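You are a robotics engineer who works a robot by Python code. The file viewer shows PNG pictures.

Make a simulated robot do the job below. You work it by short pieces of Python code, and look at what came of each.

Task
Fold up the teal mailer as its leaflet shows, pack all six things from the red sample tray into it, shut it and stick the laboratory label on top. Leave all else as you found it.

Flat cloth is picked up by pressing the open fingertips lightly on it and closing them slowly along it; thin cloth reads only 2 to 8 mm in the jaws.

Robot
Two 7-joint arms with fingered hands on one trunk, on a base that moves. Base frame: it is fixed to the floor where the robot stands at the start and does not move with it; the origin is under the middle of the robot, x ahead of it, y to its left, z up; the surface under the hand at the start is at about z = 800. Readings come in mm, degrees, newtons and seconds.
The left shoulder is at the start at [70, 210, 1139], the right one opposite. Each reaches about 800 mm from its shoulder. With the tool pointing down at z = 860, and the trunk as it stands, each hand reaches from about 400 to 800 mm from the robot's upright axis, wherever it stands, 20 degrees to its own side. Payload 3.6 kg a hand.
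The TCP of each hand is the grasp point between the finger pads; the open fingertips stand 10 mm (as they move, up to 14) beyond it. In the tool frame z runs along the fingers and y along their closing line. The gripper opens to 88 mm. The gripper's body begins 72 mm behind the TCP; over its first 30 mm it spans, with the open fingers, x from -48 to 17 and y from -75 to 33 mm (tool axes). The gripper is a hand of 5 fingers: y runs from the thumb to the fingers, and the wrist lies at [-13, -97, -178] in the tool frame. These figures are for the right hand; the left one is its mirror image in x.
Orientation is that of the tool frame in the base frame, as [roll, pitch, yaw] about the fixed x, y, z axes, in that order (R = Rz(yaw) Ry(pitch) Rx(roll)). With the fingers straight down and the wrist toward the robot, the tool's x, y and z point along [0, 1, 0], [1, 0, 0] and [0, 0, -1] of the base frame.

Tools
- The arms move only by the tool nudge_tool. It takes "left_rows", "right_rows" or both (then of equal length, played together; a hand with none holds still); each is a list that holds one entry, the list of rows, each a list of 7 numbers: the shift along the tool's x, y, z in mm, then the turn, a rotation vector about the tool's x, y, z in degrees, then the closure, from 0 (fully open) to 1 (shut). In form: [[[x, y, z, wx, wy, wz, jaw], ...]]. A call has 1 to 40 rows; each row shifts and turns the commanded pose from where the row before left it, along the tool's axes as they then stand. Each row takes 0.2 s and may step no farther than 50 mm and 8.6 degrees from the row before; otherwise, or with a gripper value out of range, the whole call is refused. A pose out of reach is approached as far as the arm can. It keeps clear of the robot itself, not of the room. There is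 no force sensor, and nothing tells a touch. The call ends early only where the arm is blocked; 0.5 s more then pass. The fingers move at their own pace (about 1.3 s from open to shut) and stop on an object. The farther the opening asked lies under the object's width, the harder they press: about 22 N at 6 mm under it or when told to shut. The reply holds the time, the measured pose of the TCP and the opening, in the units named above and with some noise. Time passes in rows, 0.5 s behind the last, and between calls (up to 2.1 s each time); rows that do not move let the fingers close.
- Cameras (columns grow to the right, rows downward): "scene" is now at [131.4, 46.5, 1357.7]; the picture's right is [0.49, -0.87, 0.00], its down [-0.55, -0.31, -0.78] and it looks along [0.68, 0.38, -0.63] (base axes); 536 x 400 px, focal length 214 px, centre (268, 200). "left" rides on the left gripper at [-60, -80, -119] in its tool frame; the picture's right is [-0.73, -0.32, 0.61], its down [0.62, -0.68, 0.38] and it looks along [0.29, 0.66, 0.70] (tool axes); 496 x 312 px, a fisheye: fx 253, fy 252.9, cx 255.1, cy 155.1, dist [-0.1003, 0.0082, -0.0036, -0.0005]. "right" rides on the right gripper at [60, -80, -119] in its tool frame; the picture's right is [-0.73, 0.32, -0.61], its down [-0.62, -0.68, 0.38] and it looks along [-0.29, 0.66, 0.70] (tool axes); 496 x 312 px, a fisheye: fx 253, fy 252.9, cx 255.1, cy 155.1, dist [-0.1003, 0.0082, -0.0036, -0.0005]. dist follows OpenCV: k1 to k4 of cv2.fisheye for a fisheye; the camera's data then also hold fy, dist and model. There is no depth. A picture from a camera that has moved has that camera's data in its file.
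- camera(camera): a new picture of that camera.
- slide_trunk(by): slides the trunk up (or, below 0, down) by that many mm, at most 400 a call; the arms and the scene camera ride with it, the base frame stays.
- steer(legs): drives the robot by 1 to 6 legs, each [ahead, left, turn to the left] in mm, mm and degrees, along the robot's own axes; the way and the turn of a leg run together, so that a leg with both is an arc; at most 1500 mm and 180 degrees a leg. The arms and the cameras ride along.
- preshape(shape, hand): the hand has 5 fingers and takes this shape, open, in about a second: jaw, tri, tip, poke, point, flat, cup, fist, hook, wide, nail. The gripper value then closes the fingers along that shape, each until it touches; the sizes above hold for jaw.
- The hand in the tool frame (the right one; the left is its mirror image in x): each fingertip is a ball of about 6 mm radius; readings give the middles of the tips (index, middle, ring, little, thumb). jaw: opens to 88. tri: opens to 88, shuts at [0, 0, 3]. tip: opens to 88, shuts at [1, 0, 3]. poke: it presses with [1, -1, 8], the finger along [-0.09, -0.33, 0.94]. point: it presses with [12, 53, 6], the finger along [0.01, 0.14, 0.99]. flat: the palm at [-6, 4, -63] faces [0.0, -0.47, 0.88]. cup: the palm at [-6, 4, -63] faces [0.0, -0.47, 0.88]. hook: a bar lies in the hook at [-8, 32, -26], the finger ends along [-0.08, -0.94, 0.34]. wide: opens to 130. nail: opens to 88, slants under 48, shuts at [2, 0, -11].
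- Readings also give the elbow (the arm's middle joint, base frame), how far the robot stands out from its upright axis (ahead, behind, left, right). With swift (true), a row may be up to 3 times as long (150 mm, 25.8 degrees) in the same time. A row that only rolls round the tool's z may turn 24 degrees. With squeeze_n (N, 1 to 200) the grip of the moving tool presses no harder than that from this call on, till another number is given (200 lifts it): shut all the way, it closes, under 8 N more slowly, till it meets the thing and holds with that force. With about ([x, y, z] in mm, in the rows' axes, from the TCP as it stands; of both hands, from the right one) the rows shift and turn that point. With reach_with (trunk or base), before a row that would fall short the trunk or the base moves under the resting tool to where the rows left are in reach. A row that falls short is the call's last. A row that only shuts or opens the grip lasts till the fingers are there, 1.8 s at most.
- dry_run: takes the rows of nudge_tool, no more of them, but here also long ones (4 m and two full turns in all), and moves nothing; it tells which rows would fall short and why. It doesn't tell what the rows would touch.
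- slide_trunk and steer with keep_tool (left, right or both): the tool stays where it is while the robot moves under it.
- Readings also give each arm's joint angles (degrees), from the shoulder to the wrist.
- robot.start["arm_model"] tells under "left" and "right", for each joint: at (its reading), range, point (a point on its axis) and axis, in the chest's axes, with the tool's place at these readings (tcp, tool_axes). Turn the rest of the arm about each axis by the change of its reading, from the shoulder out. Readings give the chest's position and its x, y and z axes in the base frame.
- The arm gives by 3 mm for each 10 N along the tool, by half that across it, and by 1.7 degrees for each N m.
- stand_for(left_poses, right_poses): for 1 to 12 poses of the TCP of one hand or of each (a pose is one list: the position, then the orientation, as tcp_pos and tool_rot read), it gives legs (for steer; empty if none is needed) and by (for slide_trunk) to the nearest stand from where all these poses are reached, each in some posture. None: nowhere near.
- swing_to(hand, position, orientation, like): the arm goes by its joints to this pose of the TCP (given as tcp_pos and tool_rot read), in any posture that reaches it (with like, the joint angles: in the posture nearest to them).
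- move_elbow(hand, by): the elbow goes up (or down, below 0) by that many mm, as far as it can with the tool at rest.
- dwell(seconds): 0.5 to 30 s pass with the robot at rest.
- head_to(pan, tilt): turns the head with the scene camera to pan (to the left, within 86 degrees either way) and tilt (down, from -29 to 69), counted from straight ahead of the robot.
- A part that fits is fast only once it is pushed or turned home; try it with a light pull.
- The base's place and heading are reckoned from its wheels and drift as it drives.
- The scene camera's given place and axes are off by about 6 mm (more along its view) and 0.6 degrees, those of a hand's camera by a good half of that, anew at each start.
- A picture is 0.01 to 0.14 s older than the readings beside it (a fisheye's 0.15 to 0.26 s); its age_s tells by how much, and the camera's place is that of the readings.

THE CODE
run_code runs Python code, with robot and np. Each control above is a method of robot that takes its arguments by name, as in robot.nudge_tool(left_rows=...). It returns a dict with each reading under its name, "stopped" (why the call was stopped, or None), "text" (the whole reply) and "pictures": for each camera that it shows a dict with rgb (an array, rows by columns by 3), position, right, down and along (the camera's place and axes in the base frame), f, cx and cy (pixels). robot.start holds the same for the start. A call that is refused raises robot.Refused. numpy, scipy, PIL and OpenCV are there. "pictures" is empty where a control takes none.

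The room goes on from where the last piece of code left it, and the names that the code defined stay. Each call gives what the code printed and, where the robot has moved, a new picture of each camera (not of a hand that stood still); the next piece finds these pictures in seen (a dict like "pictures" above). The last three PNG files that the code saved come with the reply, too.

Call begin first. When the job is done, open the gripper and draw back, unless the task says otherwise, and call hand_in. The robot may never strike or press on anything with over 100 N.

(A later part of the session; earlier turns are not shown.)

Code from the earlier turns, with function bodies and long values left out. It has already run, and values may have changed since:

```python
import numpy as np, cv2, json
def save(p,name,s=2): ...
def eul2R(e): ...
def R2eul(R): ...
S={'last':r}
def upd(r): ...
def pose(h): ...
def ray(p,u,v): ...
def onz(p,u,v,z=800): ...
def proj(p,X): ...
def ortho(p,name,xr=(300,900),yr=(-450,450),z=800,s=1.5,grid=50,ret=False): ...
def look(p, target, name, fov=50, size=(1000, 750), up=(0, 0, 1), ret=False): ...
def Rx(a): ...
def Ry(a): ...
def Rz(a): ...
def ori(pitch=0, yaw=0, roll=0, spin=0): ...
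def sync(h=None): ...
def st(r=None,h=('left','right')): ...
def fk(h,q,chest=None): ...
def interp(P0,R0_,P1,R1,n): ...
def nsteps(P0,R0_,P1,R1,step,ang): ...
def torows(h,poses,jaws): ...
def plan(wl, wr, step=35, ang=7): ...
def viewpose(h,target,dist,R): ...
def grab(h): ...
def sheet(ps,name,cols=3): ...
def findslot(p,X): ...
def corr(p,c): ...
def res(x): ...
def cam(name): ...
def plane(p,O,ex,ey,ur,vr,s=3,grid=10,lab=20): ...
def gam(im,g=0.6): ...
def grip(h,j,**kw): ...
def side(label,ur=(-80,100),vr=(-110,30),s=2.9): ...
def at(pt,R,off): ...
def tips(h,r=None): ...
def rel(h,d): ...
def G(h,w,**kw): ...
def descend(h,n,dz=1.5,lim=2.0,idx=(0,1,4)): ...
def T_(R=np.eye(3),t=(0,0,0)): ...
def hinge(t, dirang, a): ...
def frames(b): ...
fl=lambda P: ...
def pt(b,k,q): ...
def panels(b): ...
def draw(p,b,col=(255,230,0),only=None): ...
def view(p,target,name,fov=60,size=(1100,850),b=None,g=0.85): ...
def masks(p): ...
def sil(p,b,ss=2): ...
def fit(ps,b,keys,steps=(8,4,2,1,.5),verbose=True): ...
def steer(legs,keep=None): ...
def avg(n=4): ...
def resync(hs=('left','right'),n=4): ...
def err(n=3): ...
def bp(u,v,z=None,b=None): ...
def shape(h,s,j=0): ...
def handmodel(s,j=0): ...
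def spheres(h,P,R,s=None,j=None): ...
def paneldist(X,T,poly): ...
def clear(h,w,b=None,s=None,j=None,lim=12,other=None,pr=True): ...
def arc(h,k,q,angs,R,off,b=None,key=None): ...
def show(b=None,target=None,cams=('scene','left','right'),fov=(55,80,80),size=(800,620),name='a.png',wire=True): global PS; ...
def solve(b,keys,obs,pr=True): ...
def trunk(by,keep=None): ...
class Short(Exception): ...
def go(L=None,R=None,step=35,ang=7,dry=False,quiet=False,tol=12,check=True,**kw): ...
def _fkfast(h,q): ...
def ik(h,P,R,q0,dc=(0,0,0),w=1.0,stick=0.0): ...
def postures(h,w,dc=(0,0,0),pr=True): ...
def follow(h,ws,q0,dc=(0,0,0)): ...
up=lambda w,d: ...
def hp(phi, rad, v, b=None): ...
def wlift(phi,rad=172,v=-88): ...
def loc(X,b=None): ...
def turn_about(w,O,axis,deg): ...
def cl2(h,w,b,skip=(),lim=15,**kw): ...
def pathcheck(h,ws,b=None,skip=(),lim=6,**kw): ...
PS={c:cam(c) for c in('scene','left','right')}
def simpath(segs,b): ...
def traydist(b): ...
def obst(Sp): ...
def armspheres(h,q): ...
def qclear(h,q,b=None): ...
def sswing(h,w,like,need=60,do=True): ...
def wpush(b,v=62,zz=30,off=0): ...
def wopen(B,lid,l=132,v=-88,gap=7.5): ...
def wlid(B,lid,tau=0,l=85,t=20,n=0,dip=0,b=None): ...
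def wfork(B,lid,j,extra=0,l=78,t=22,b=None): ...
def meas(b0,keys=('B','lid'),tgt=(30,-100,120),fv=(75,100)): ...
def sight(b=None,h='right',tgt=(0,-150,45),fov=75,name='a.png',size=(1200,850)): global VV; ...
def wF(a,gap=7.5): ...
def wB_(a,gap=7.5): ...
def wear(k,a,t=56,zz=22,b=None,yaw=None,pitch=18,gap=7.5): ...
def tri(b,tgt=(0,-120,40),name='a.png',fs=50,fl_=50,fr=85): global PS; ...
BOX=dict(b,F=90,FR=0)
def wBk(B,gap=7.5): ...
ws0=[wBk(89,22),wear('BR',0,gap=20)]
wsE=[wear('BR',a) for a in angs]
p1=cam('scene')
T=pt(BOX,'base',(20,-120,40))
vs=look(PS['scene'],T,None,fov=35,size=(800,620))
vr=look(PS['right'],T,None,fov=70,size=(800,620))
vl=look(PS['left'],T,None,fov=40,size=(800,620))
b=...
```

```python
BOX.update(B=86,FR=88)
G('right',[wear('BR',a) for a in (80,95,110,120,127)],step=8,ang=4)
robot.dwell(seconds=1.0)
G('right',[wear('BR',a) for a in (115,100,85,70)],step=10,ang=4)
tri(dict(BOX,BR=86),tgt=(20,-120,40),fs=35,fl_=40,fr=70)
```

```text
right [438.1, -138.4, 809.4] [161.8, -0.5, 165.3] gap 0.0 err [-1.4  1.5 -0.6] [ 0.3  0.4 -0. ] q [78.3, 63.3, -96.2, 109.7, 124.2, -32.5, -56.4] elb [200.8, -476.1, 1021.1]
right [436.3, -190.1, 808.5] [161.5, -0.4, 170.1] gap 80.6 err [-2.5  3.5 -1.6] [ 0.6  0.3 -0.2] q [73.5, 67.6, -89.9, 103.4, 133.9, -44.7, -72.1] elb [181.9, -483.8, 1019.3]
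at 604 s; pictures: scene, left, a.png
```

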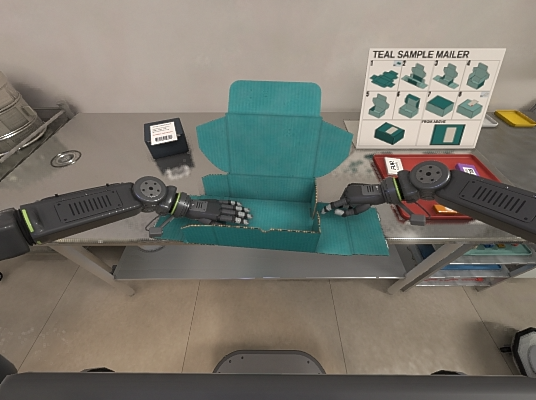

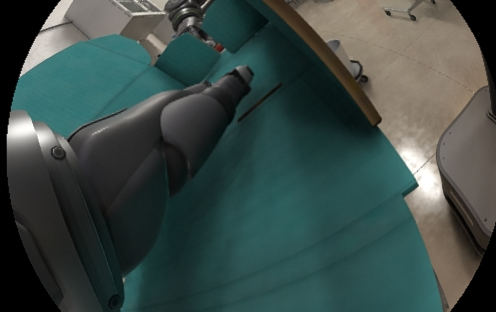

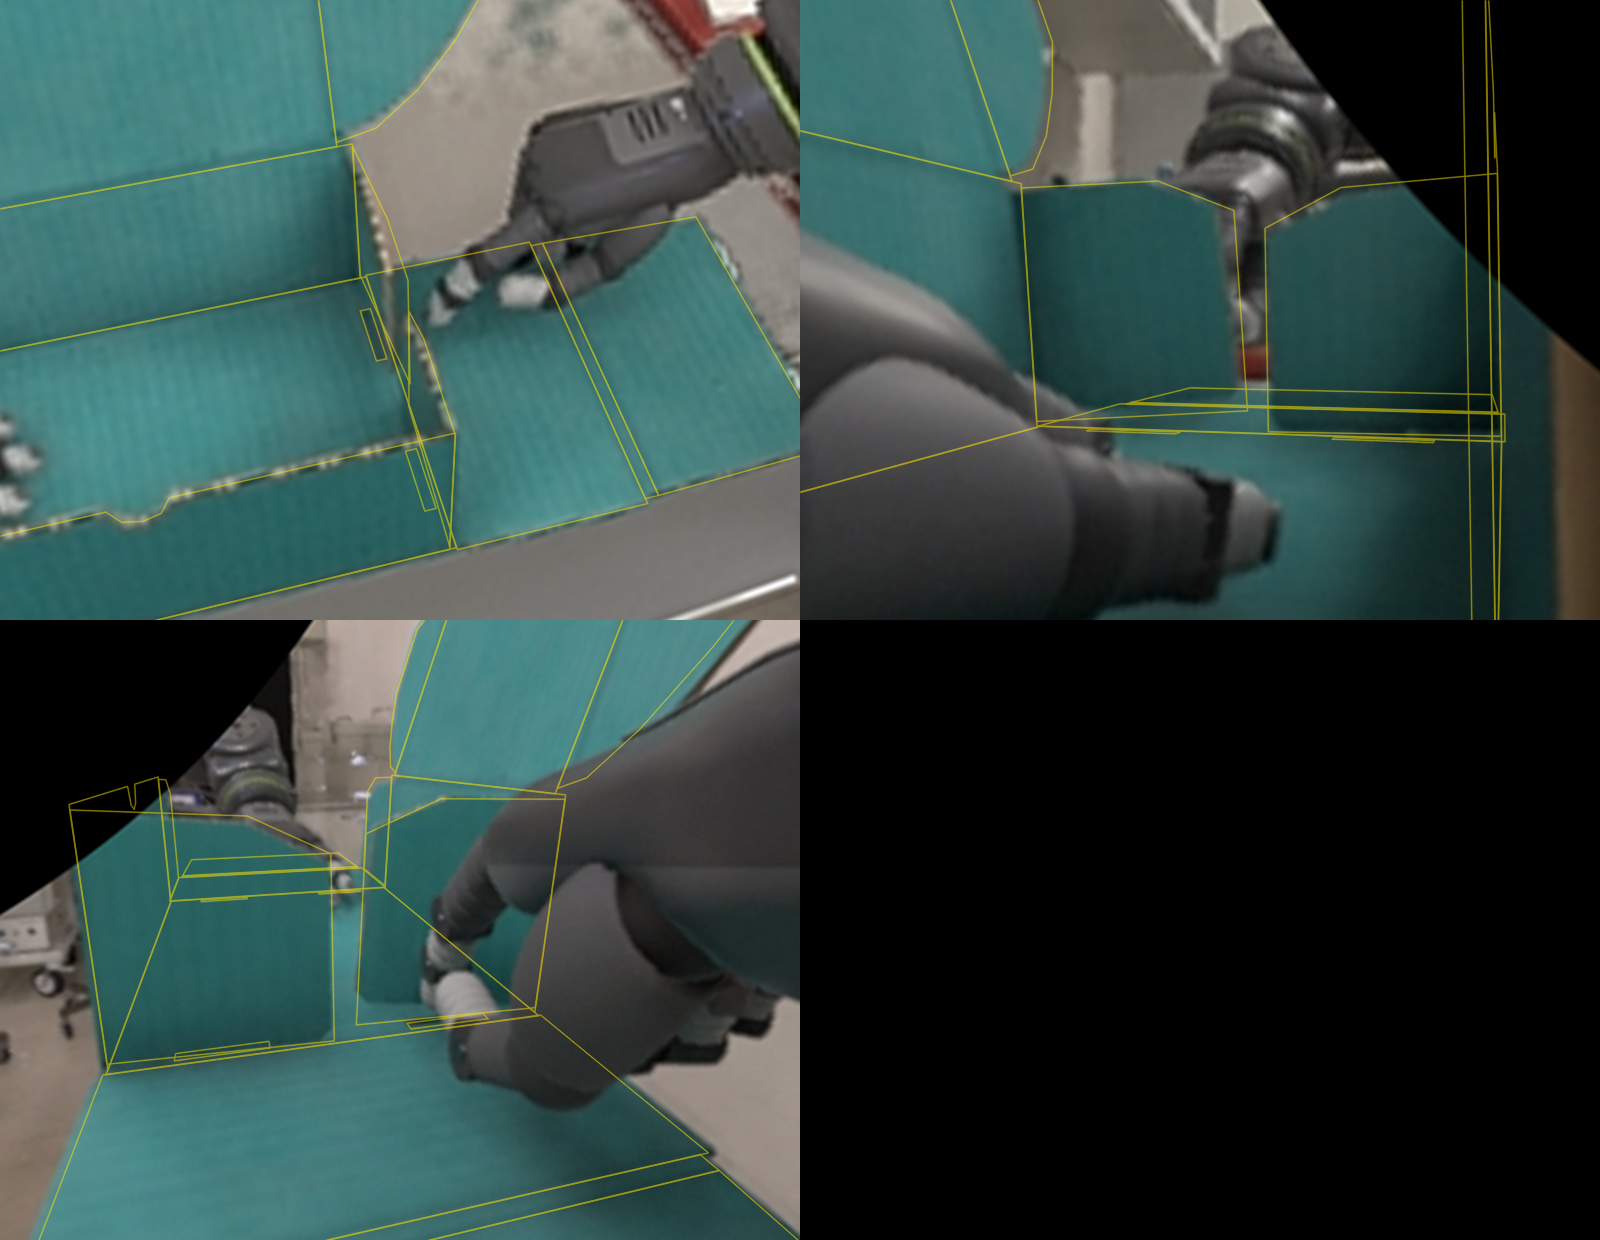

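```python
BOX.update(B=85,BR=92)
du=np.array([np.cos(np.radians(BOX['th'])),np.sin(np.radians(BOX['th'])),0]); dv=np.array([-du[1],du[0],0])
for yaw in (50,65,80):
  for pitch in (0,):
    w=(bp(8,-15,808.5),ori(pitch,yaw+BOX['th']))
    print(yaw,cl2('right',w,BOX,skip=('base',),lim=25,s='jaw',j=0.3))
    follow('right',[w],np.array(S['last']['right_joint angles']))
print(S['last']['right_fingertips'])
```

```text
50 [(-1.0, 'table', 'f0'), (8.8, 'B', 'f3'), (18.2, 'B', 'f2'), (23.1, 'B', 'palm'), (23.9, 'lid', 'palm')]
  e 0.0 m 25 [  86.   36. -100.  119.   54.  -54.   49.] elb [ 306. -374. 1035.] wr [368. -92. 986.]
65 [(-1.0, 'table', 'f0'), (13.7, 'B', 'f3'), (17.4, 'other:f1', 'f0'), (23.0, 'B', 'palm'), (23.8, 'lid', 'palm')]
  e 0.0 m 29 [ 81.  38. -93. 115.  67. -50.  23.] elb [ 299. -382. 1016.] wr [ 390. -105.  986.]
80 [(-1.0, 'table', 'f0'), (13.9, 'other:f1', 'f0'), (21.0, 'B', 'f3')]
  e 0.0 m 32 [ 80.  38. -91. 110.  82. -49.  -4.] elb [ 299. -380. 1011.] wr [ 414. -111.  986.]
[[11.0, 52.9, 0.1], [-8.1, -6.2, -47.7], [-21.1, -7.7, -52.1], [-31.4, -7.0, -55.5], [15.7, 26.0, -22.6]]
at 604 s; pictures: none, as the robot has not moved
```

```python
WH=(bp(2,-15,808.5),ori(0,75+BOX['th']))
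ws=[rel('right',-dv*35+[0,0,15]),(bp(-15,-200,935),ori(5,80+BOX['th']))]
pathcheck('right',ws,lim=12)
G('right',ws)
shape('right','jaw',0.3)
ws=[(bp(-8,-60,925),WH[1]),(bp(0,-15,900),WH[1]),up(WH,25)]
pathcheck('right',ws,lim=15)
G('right',ws)
tri(BOX,tgt=(0,0,40),fs=60,fl_=60,fr=100)
```

```text
right path 12 steps; worst []
right [390.0, -197.4, 932.7] [175.0, -0.1, 165.2] gap 80.6 err [ 1.3 -0.3 -2.3] [ 0.   0.1 -0.1] q [95.7, 74.2, -87.5, 121.0, 117.0, -59.4, -33.1] elb [153.1, -500.7, 1070.3]
right jaw [[5.1, 36.1, 3.4], [-9.1, 36.5, 3.3], [-23.1, 37.9, 0.2], [-36.5, 37.9, -10.7], [-0.1, -38.0, 2.1]] None
right path 19 steps; worst []
right [416.8, -13.4, 832.4] [179.9, -0.2, 160.2] gap 62.0 err [-4.   0.7 -1.1] [ 0.2  0.2 -0.1] q [90.9, 38.6, -99.7, 115.1, 81.5, -44.6, 8.8] elb [295.2, -382.5, 1055.7]
at 612 s; pictures: scene, right, a.png
```

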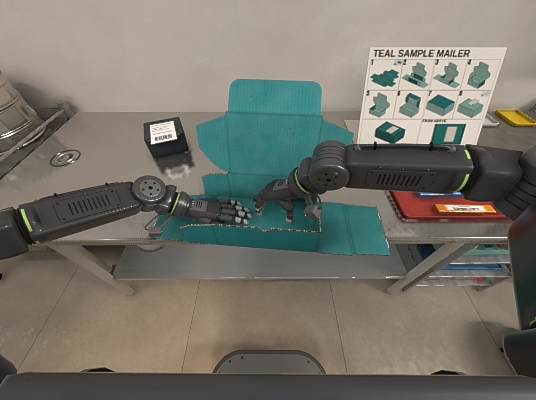

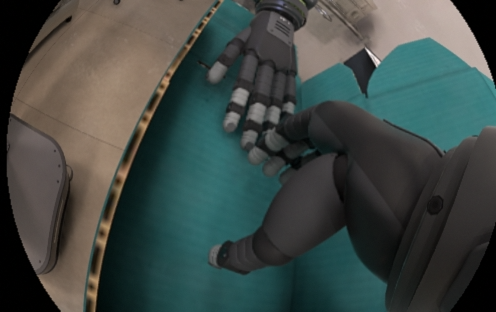

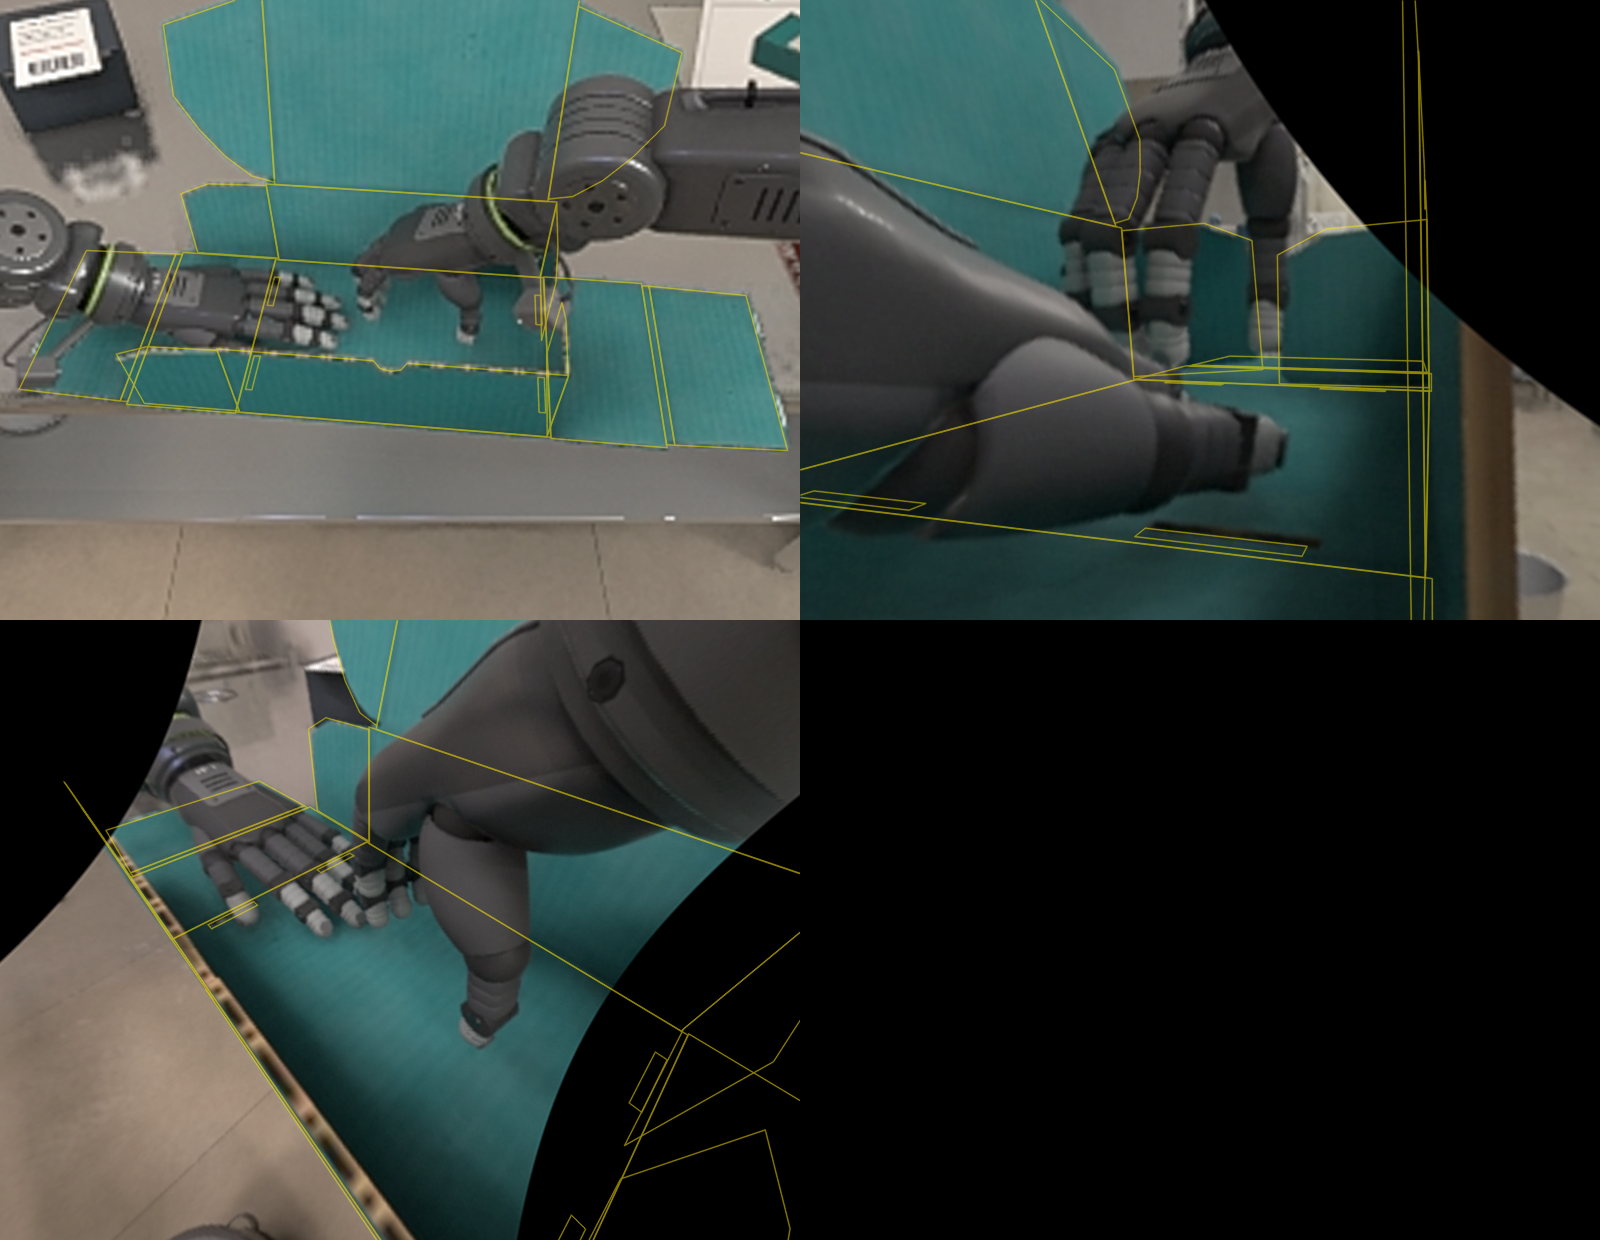

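```python
G('right',[up(WH,6),WH],step=6)
ws=[rel('left',[0,0,15]),rel('left',dv*140+[0,0,22]),rel('left',dv*170+[0,0,60])]
pathcheck('left',ws,lim=8)
G('left',ws,step=20)
shape('left','point')
angs=list(range(0,121,10))+[124]
wsE=[wear('FL',a) for a in angs]
for a,w in zip(angs,wsE): print(a,w[0].round(),cl2('left',w,dict(BOX,FL=a),lim=10))
follow('left',wsE[::3],np.array(S['last']['left_joint angles']))
tri(BOX,tgt=(0,120,40),fs=60,fl_=90,fr=80)
```

```text
right [418.8, -13.1, 812.8] [179.7, -0.1, 160.1] gap 61.7 err [-2.   1.   4.3] [ 0.3 -0.  -0.2] q [88.4, 38.2, -100.6, 113.9, 78.8, -42.9, 8.7] elb [298.6, -379.7, 1042.3]
left path 15 steps; worst [((7.2, 'base', 'f1'), 0), ((7.9, 'base', 'f1'), 1)]
left [434.1, 296.1, 816.6] [162.1, 0.0, 1.8] gap 0.0 err [-0.9 -0.8 -2.5] [0.1 0.  0.2] q [73.0, 72.4, -86.3, 87.6, 142.3, -68.4, -90.7] elb [159.6, 492.5, 1021.9]
left point [[-12.6, 53.4, 0.1], [7.7, -5.8, -48.4], [21.0, -8.2, -53.5], [31.0, -9.0, -55.9], [-14.6, 26.0, -23.3]] None
0 [357. 229. 807.] [(0.2, 'FL', 'f0')]
10 [367. 229. 807.] [(0.2, 'FL', 'f0')]
20 [377. 227. 806.] [(0.2, 'FL', 'f0')]
30 [386. 223. 806.] [(0.2, 'FL', 'f0')]
40 [395. 218. 806.] [(0.2, 'FL', 'f0')]
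50 [403. 211. 806.] [(0.2, 'FL', 'f0')]
60 [409. 204. 806.] [(0.2, 'FL', 'f0')]
70 [415. 195. 806.] [(0.2, 'FL', 'f0')]
80 [420. 185. 806.] [(0.2, 'FL', 'f0')]
90 [422. 175. 806.] [(0.2, 'FL', 'f0')]
100 [424. 165. 806.] [(0.2, 'FL', 'f0')]
110 [423. 155. 806.] [(0.2, 'FL', 'f0')]
120 [421. 145. 806.] [(0.2, 'FL', 'f0')]
124 [419. 141. 806.] [(0.2, 'FL', 'f0')]
  e 0.0 m 25 [ 20.  77. -34. 114. 126. -56. -73.] elb [ 95. 503. 989.] wr [356. 377. 946.]
  e 0.0 m 23 [ 38.  74. -50. 108. 126. -58. -73.] elb [125. 494. 984.] wr [388. 371. 945.]
  e 0.0 m 23 [ 47.  69. -58. 104. 125. -58. -72.] elb [154. 483. 977.] wr [413. 351. 945.]
  e 0.0 m 21 [ 56.  63. -67. 100. 126. -60. -73.] elb [187. 467. 976.] wr [439. 321. 945.]
  e 0.0 m 20 [ 61.  58. -72. 100. 126. -61. -74.] elb [210. 453. 976.] wr [450. 290. 945.]
at 619 s; pictures: scene, right, left, a.png
```

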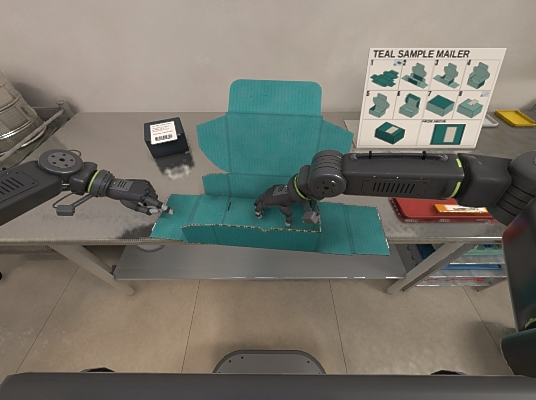

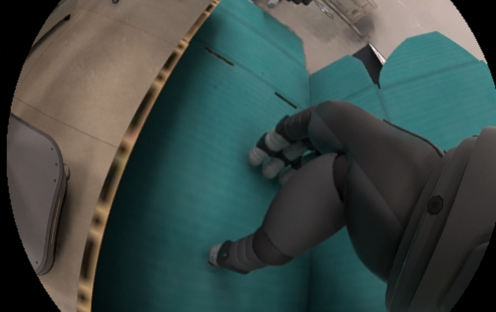

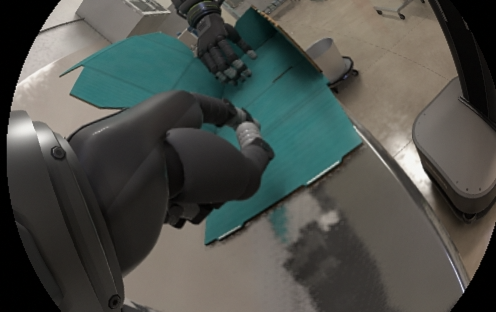

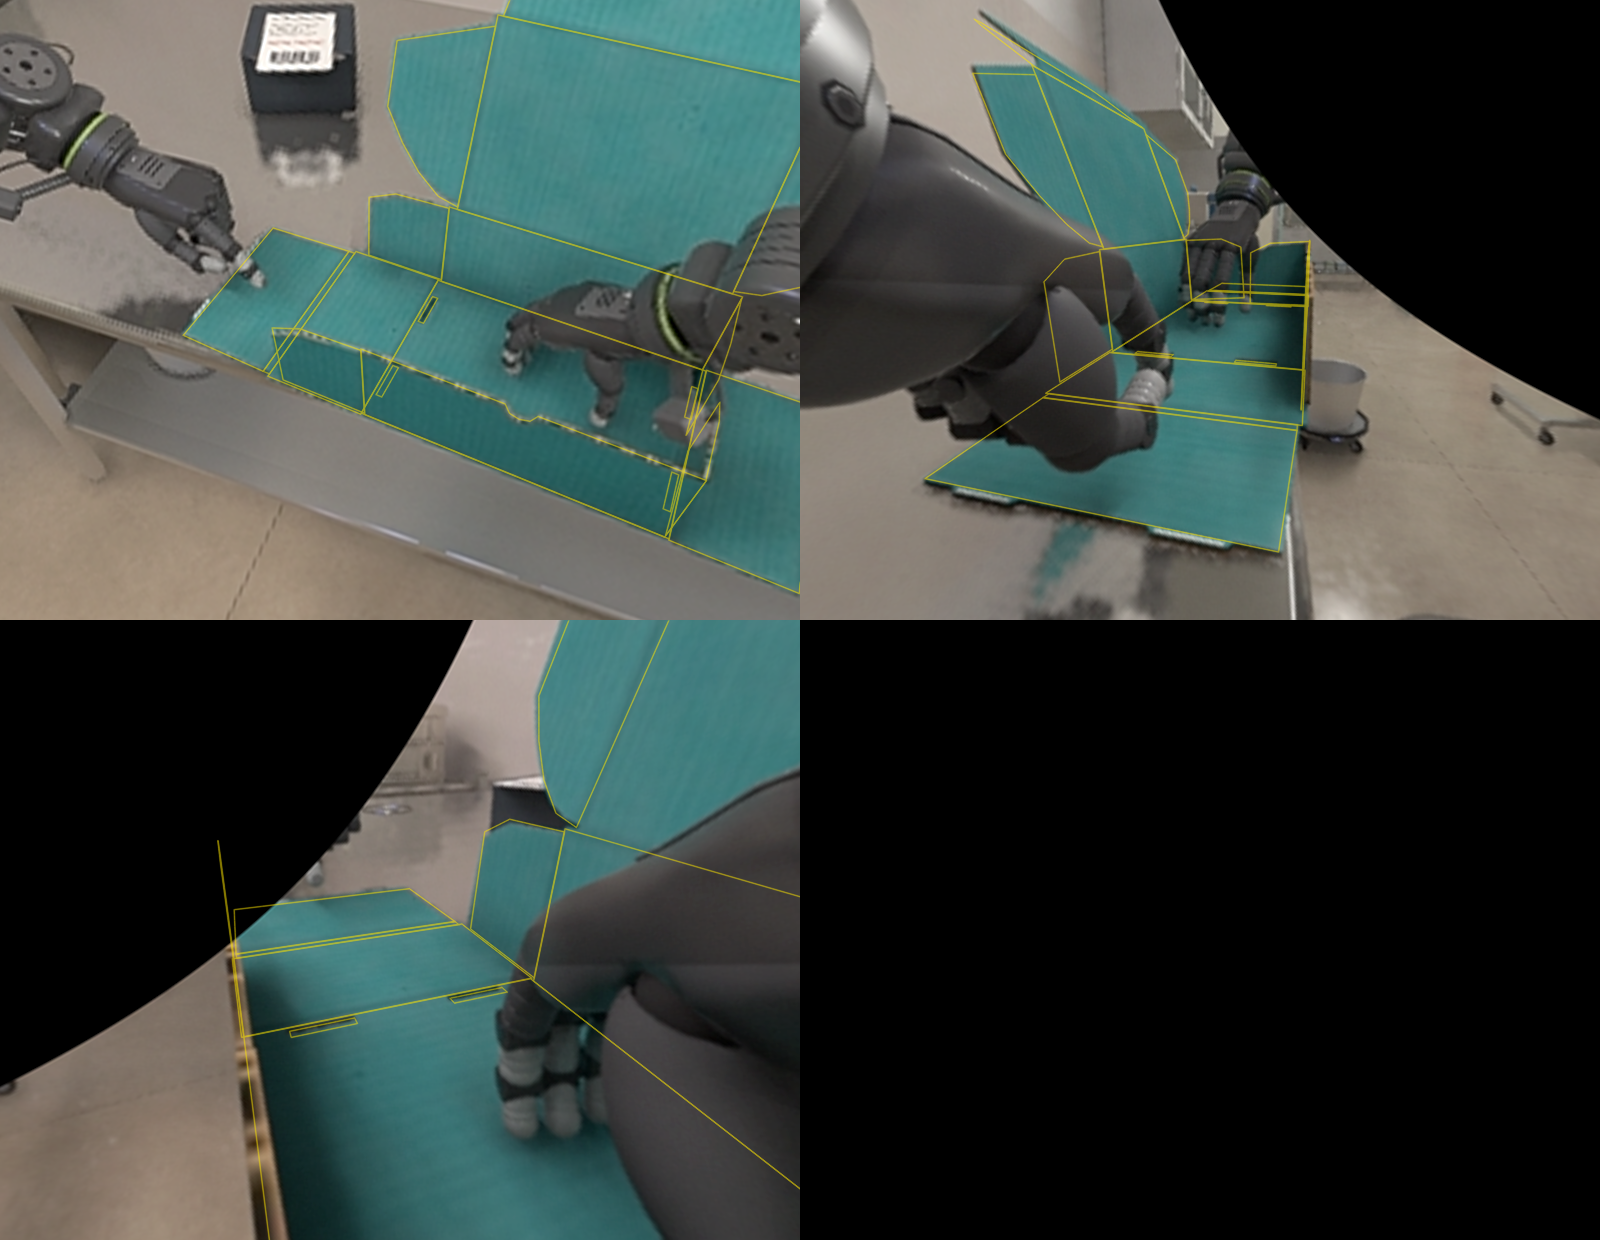

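```python
w0=wear('FL',0,gap=22)
ws0=[up(w0,dv*65+[0,0,10]),w0]
pathcheck('left',ws0,lim=10)
G('left',ws0,step=25)
G('left',wsE[:7],step=10,ang=4)
tri(dict(BOX,FL=60),tgt=(-30,120,40),fs=45,fl_=80,fr=60)
```

```text
left path 11 steps; worst []
left [341.0, 228.4, 804.8] [162.1, 0.1, 5.3] gap 0.0 err [-1.5 -2.3 -2.2] [ 0.1  0.1 -0. ] q [65.7, 85.0, -86.3, 118.0, 135.8, -47.7, -81.0] elb [96.0, 512.7, 1035.8]
left [407.7, 203.3, 803.6] [161.9, -0.2, 3.1] gap 80.7 err [-1.4 -0.2 -2.2] [-0.1 -0.2 -0.2] q [73.7, 71.5, -91.1, 105.4, 136.9, -50.2, -79.9] elb [163.0, 487.9, 1022.4]
at 624 s; pictures: scene, left, a.png
```

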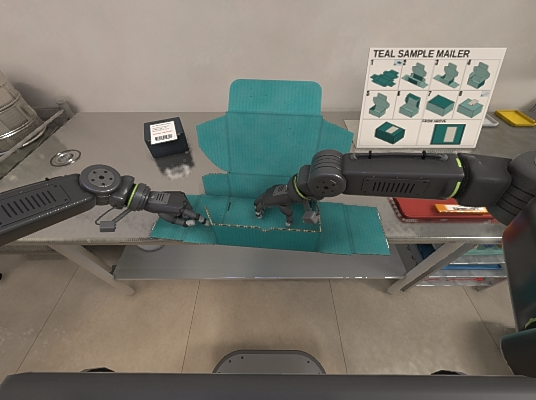

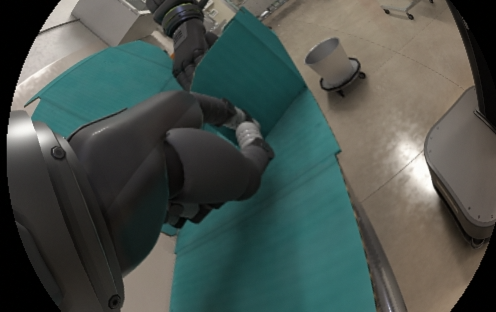

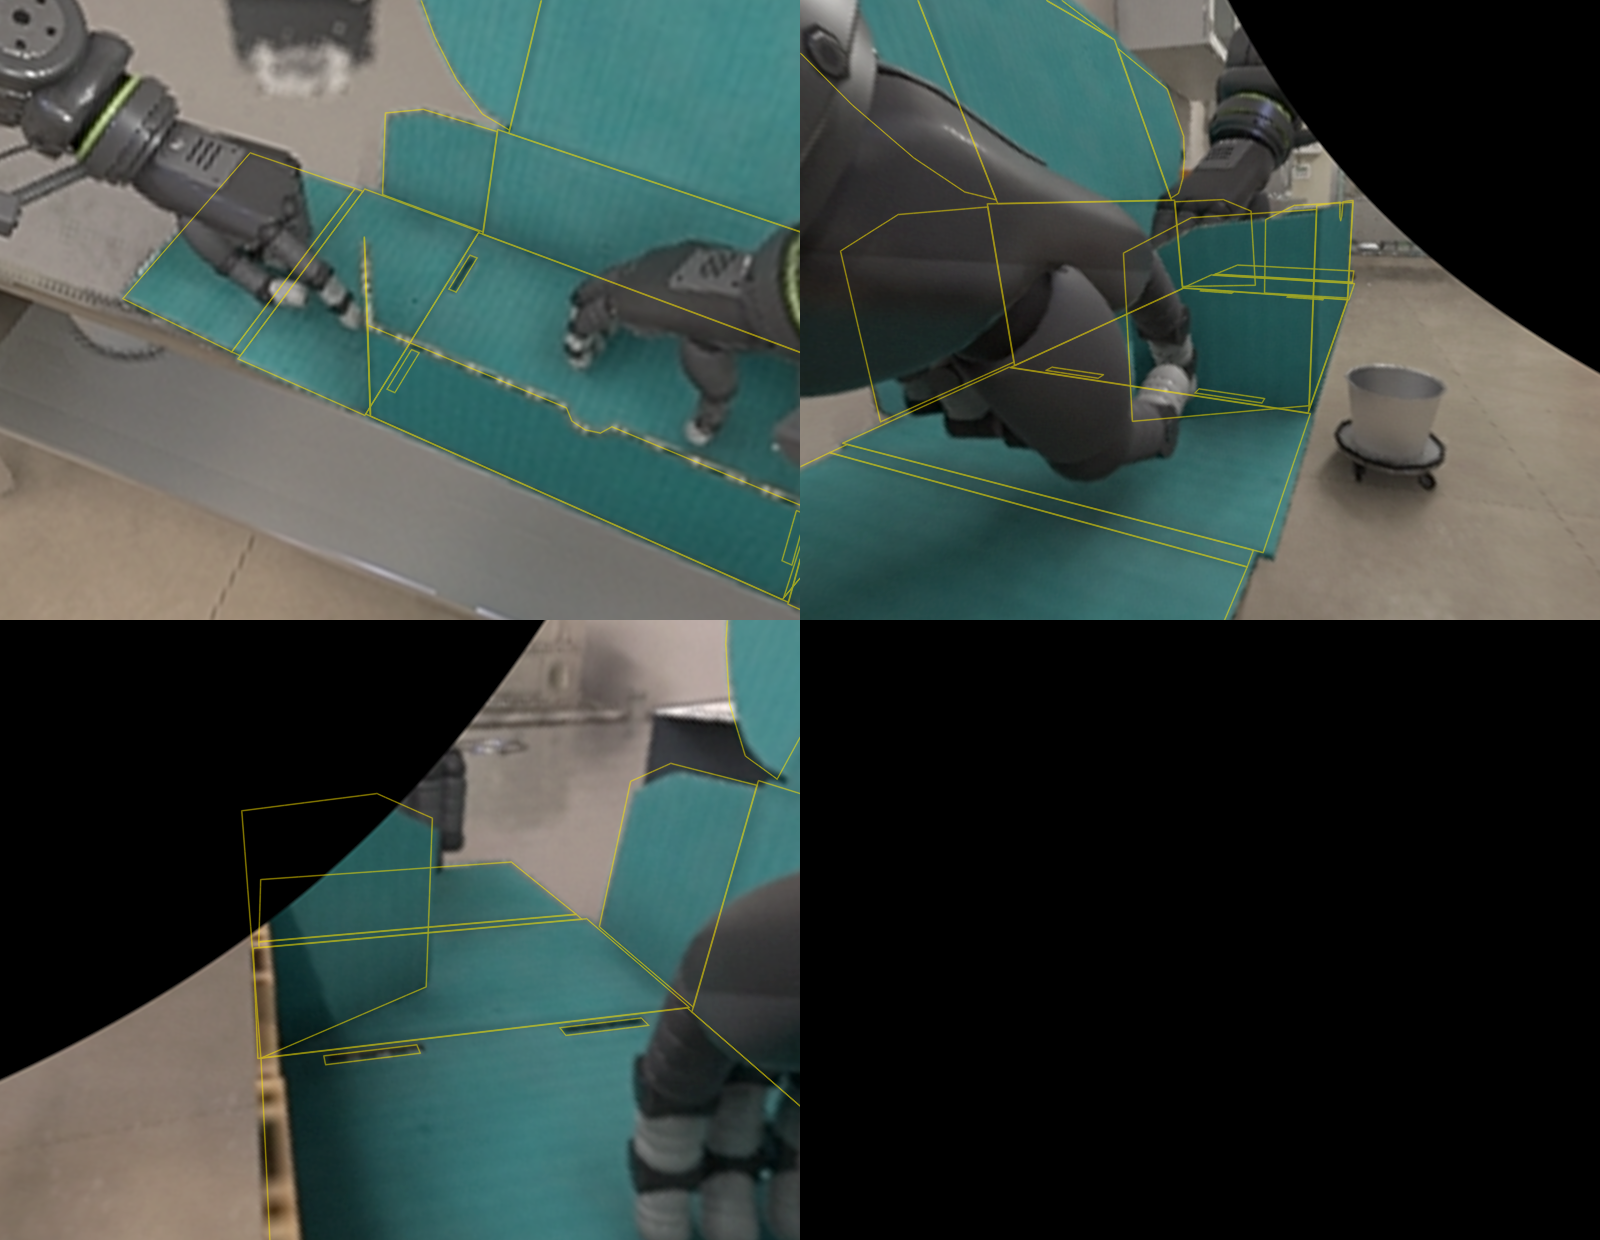

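```python
G('left',wsE[7:13]+[wear('FL',123)],step=8,ang=4)
p1=cam('scene')
G('left',[wear('FL',a) for a in (110,95,80,68)],step=10,ang=4)
tri(dict(BOX,FL=86),tgt=(-30,120,40),fs=35,fl_=70,fr=60)
view(p1,bp(-30,100,840),'b.png',fov=35,size=(800,620),b=dict(BOX,FL=123));
```

```text
left [418.9, 141.2, 805.1] [162.0, -0.2, -6.4] gap 0.2 err [-0.4 -1.1 -0.6] [-0.  -0.2  0.3] q [74.2, 59.7, -89.8, 100.9, 134.5, -54.0, -78.4] elb [219.0, 457.0, 1008.4]
left [413.9, 197.4, 805.0] [162.0, -0.1, 2.1] gap 80.5 err [-0.2  1.  -0.8] [ 0.  -0.1  0.1] q [73.0, 69.4, -89.9, 103.7, 136.3, -51.2, -79.5] elb [174.0, 488.6, 1018.0]
at 629 s; pictures: scene, left, a.png, b.png
```

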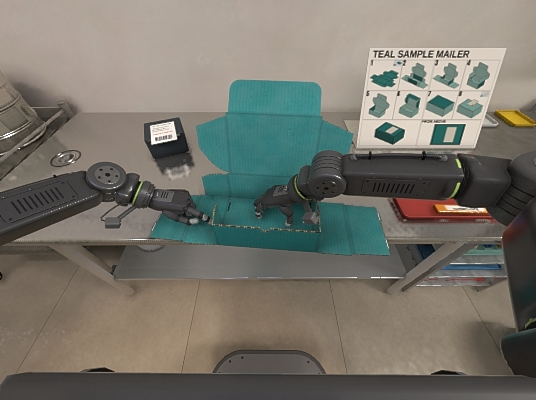

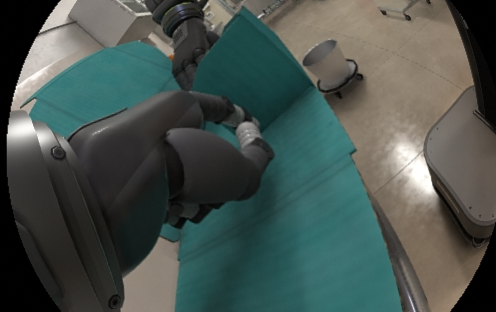

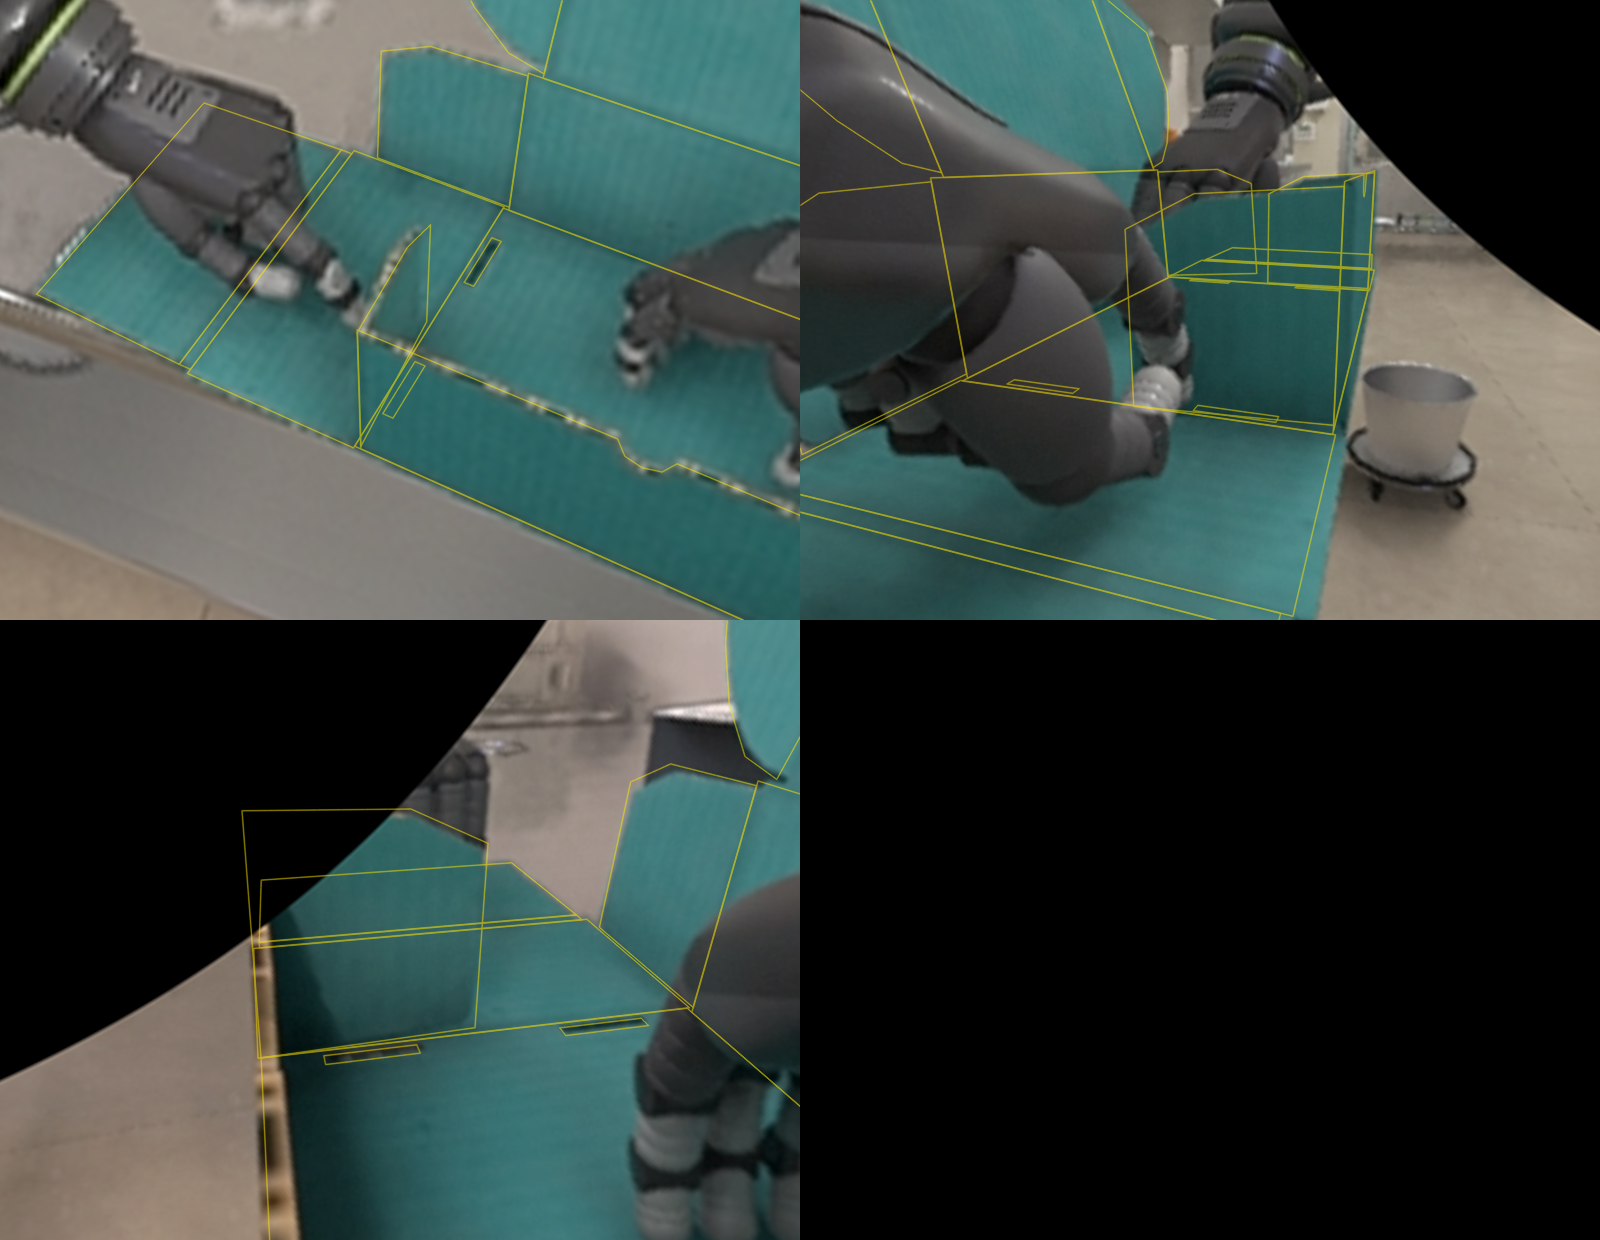

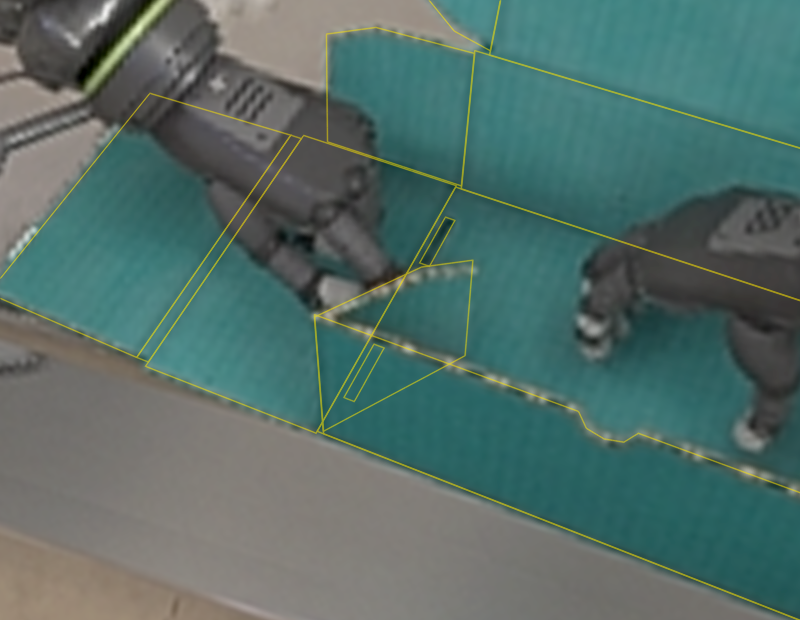

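```python
G('left',[wear('FL',a) for a in (80,95,110,120,125)],step=8,ang=4)
G('left',[wear('FL',a) for a in (110,95,80,68)],step=10,ang=4)
BOX.update(FL=86)
tri(BOX,tgt=(-30,120,40),fs=35,fl_=70,fr=60)
def wBkL(B,gap=7.5): return wear('BL',0,t=22,zz=58,b=dict(BOX,B=B),yaw=99,pitch=14,gap=gap)
ws=[rel('left',dv*60+[0,0,30]),up(wBkL(85,22),dv*75),wBkL(85,22)]
pathcheck('left',ws,lim=10)
go(L=ws+[wBkL(90)],dry=True)
for w in ws: print(obst(spheres('left',*w)[0]))
```

```text
left [417.7, 139.3, 805.1] [162.0, 0.1, -6.6] gap 80.5 err [-0.5 -1.3 -0.6] [0.  0.1 0.1] q [75.5, 59.4, -91.5, 101.1, 135.2, -53.4, -78.6] elb [218.6, 455.6, 1011.7]
left [414.6, 195.8, 803.3] [161.9, 0.1, 2.1] gap 80.5 err [ 0.5 -0.6 -2.5] [-0.1  0.1  0.1] q [72.7, 69.2, -89.4, 103.5, 136.3, -51.4, -79.2] elb [174.7, 483.7, 1017.1]
left path 20 steps; worst []
11 rows: ['left hand would fall short: row 7 (row 7: joint 5, 6 at its end (1 is at the shoulder); short by 28.0 mm and 3.0 degrees; another posture of the arm reaches the last pose; with reach_with the robot looks for a place from which the rows are in reach)']
{'leaflet': np.float64(591.8974511981879), 'tray': np.float64(542.5562776008035), 'dispenser': np.float64(196.30455966155972), 'wall': np.float64(498.1013683336148), 'table': np.float64(45.639513681927156)}
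{'leaflet': np.float64(531.7710662103505), 'tray': np.float64(541.0700097076194), 'dispenser': np.float64(62.31351734685789), 'wall': np.float64(317.08828900589197), 'table': np.float64(50.361866148872764)}
{'leaflet': np.float64(465.0641031245805), 'tray': np.float64(466.4425225442053), 'dispenser': np.float64(80.46571159969882), 'wall': np.float64(323.233677153145), 'table': np.float64(50.361866148872764)}
at 634 s; pictures: scene, a.png
```

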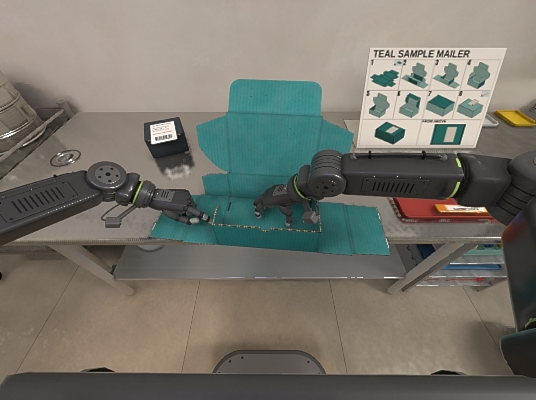

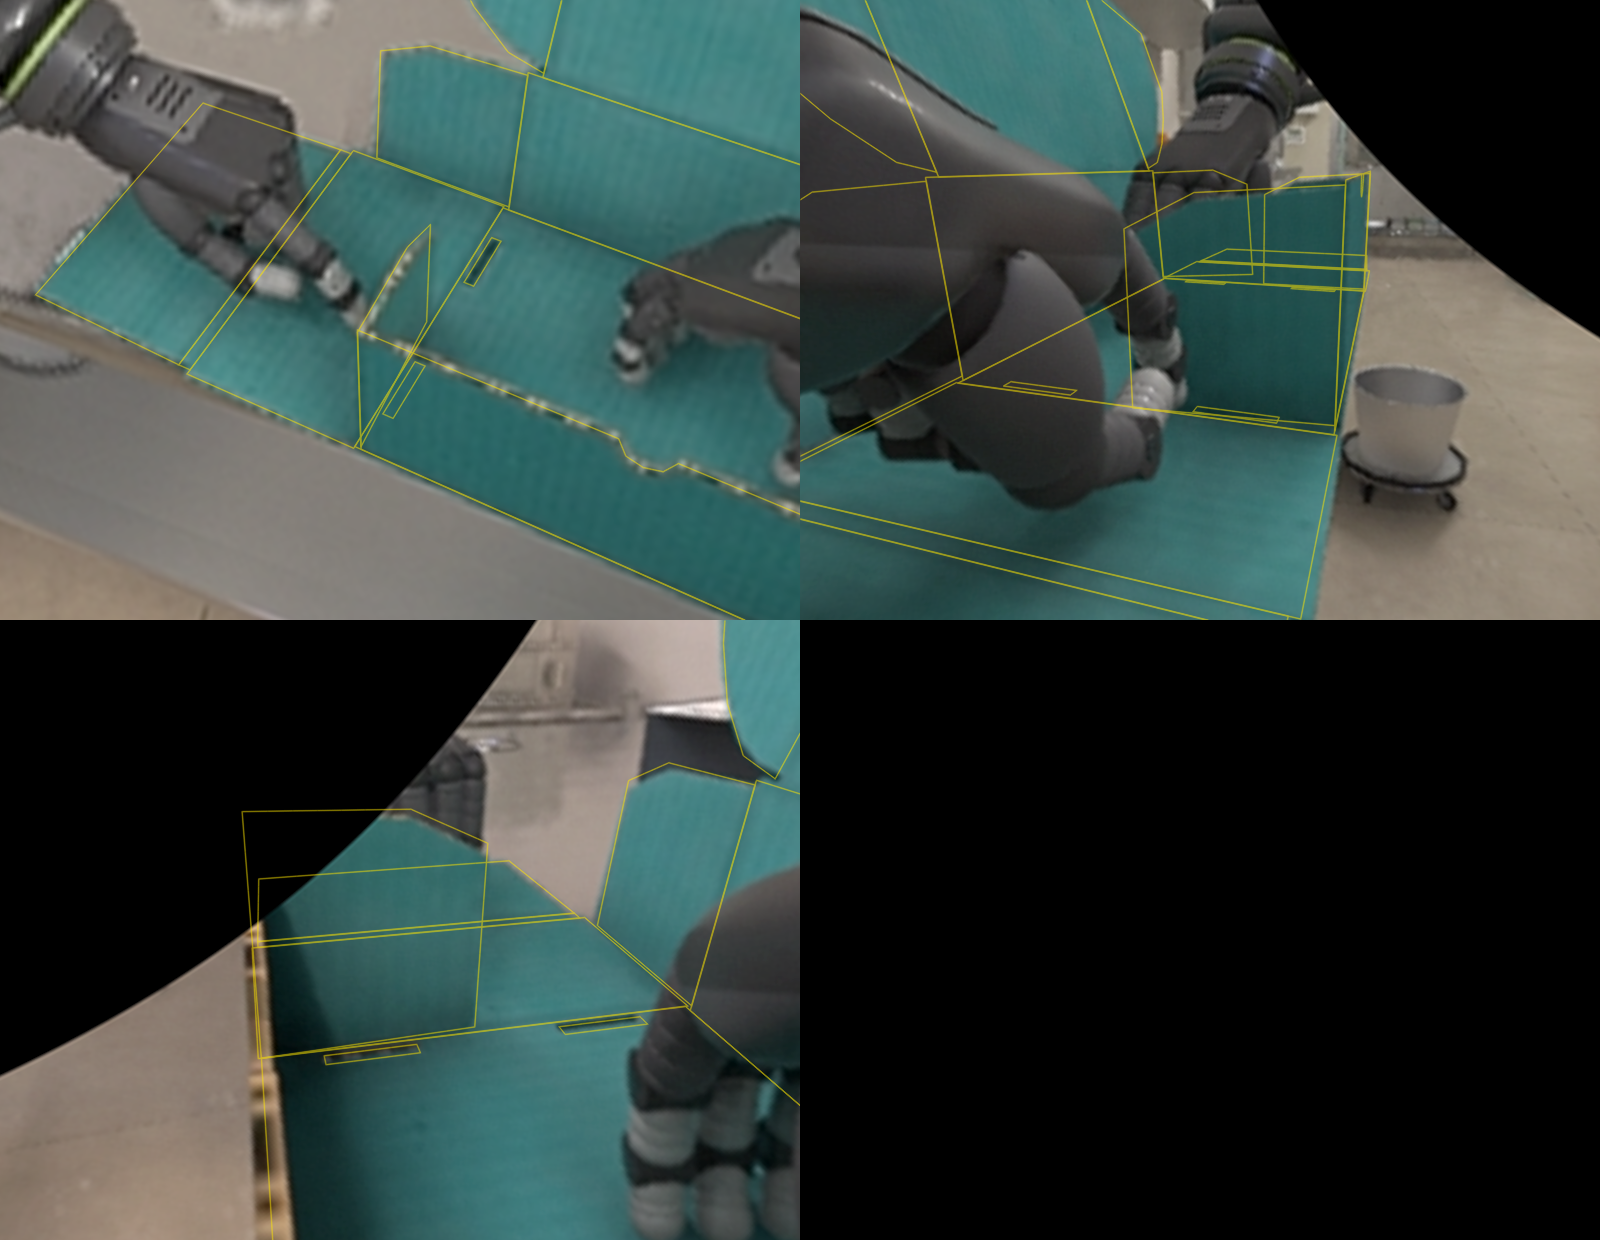

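```python
BOX.update(FL=87)
for yaw,pitch in ((92,18),(86,18),(82,18),(86,10),(80,10)):
    w0=wear('BL',0,gap=20,yaw=yaw,pitch=pitch); w1=wear('BL',0,yaw=yaw,pitch=pitch)
    ws=[rel('left',dv*50+[0,0,20]),up(w0,dv*45+[0,0,5]),w0,w1]
    print(yaw,pitch,cl2('left',w1,BOX,lim=12)); go(L=ws,dry=True); follow('left',ws[1:3],np.array(S['last']['left_joint angles']))
```

```text
92 18 [(-0.9, 'BL', 'f0'), (7.5, 'BL', 'th')]
9 rows: ['left hand would fall short: row 6 (row 6: joint 5, 6 at its end (1 is at the shoulder); short by 7.0 mm and 1.0 degrees; another posture of the arm reaches the last pose; with reach_with the robot looks for a place from which the rows are in reach)']
  e 5.3 m 0 [  89.   40. -116.   45.  164.  -81. -108.] elb [ 296.  383. 1038.] wr [575. 399. 951.]
  e 0.1 m 0 [ 76.  40. -86.  50. 141. -81. -96.] elb [292. 380. 999.] wr [578. 357. 944.]
86 18 [(-2.6, 'BL', 'f0'), (6.7, 'BL', 'th')]
9 rows: ['every row is in reach']
  e 0.1 m 1 [ 75.  45. -84.  51. 141. -80. -95.] elb [ 273.  405. 1000.] wr [562. 405. 949.]
  e 0.1 m 7 [ 72.  45. -79.  59. 136. -74. -89.] elb [272. 403. 990.] wr [558. 361. 944.]
82 18 [(-3.7, 'BL', 'f0'), (6.3, 'BL', 'th')]
9 rows: ['every row is in reach']
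  e 0.1 m 5 [ 73.  49. -79.  57. 138. -76. -90.] elb [259. 419. 995.] wr [548. 407. 949.]
  e 0.0 m 11 [ 69.  48. -75.  65. 133. -70. -84.] elb [259. 415. 983.] wr [544. 362. 944.]
86 10 [(-2.8, 'BL', 'f0'), (4.4, 'BL', 'th')]
9 rows: ['every row is in reach']
  e 0.1 m 4 [ 81.  47. -90.  57. 136. -77. -90.] elb [ 273.  410. 1021.] wr [561. 386. 975.]
  e 0.0 m 9 [ 79.  46. -86.  64. 132. -72. -83.] elb [ 275.  405. 1012.] wr [558. 342. 970.]
80 10 [(-4.4, 'BL', 'f0'), (4.1, 'BL', 'th')]
9 rows: ['every row is in reach']
  e 0.0 m 10 [ 78.  51. -85.  65. 132. -71. -82.] elb [ 255.  427. 1014.] wr [543. 388. 975.]
  e 0.0 m 14 [ 75.  50. -82.  71. 127. -67. -76.] elb [ 259.  421. 1004.] wr [539. 343. 970.]
at 634 s; pictures: scene
```

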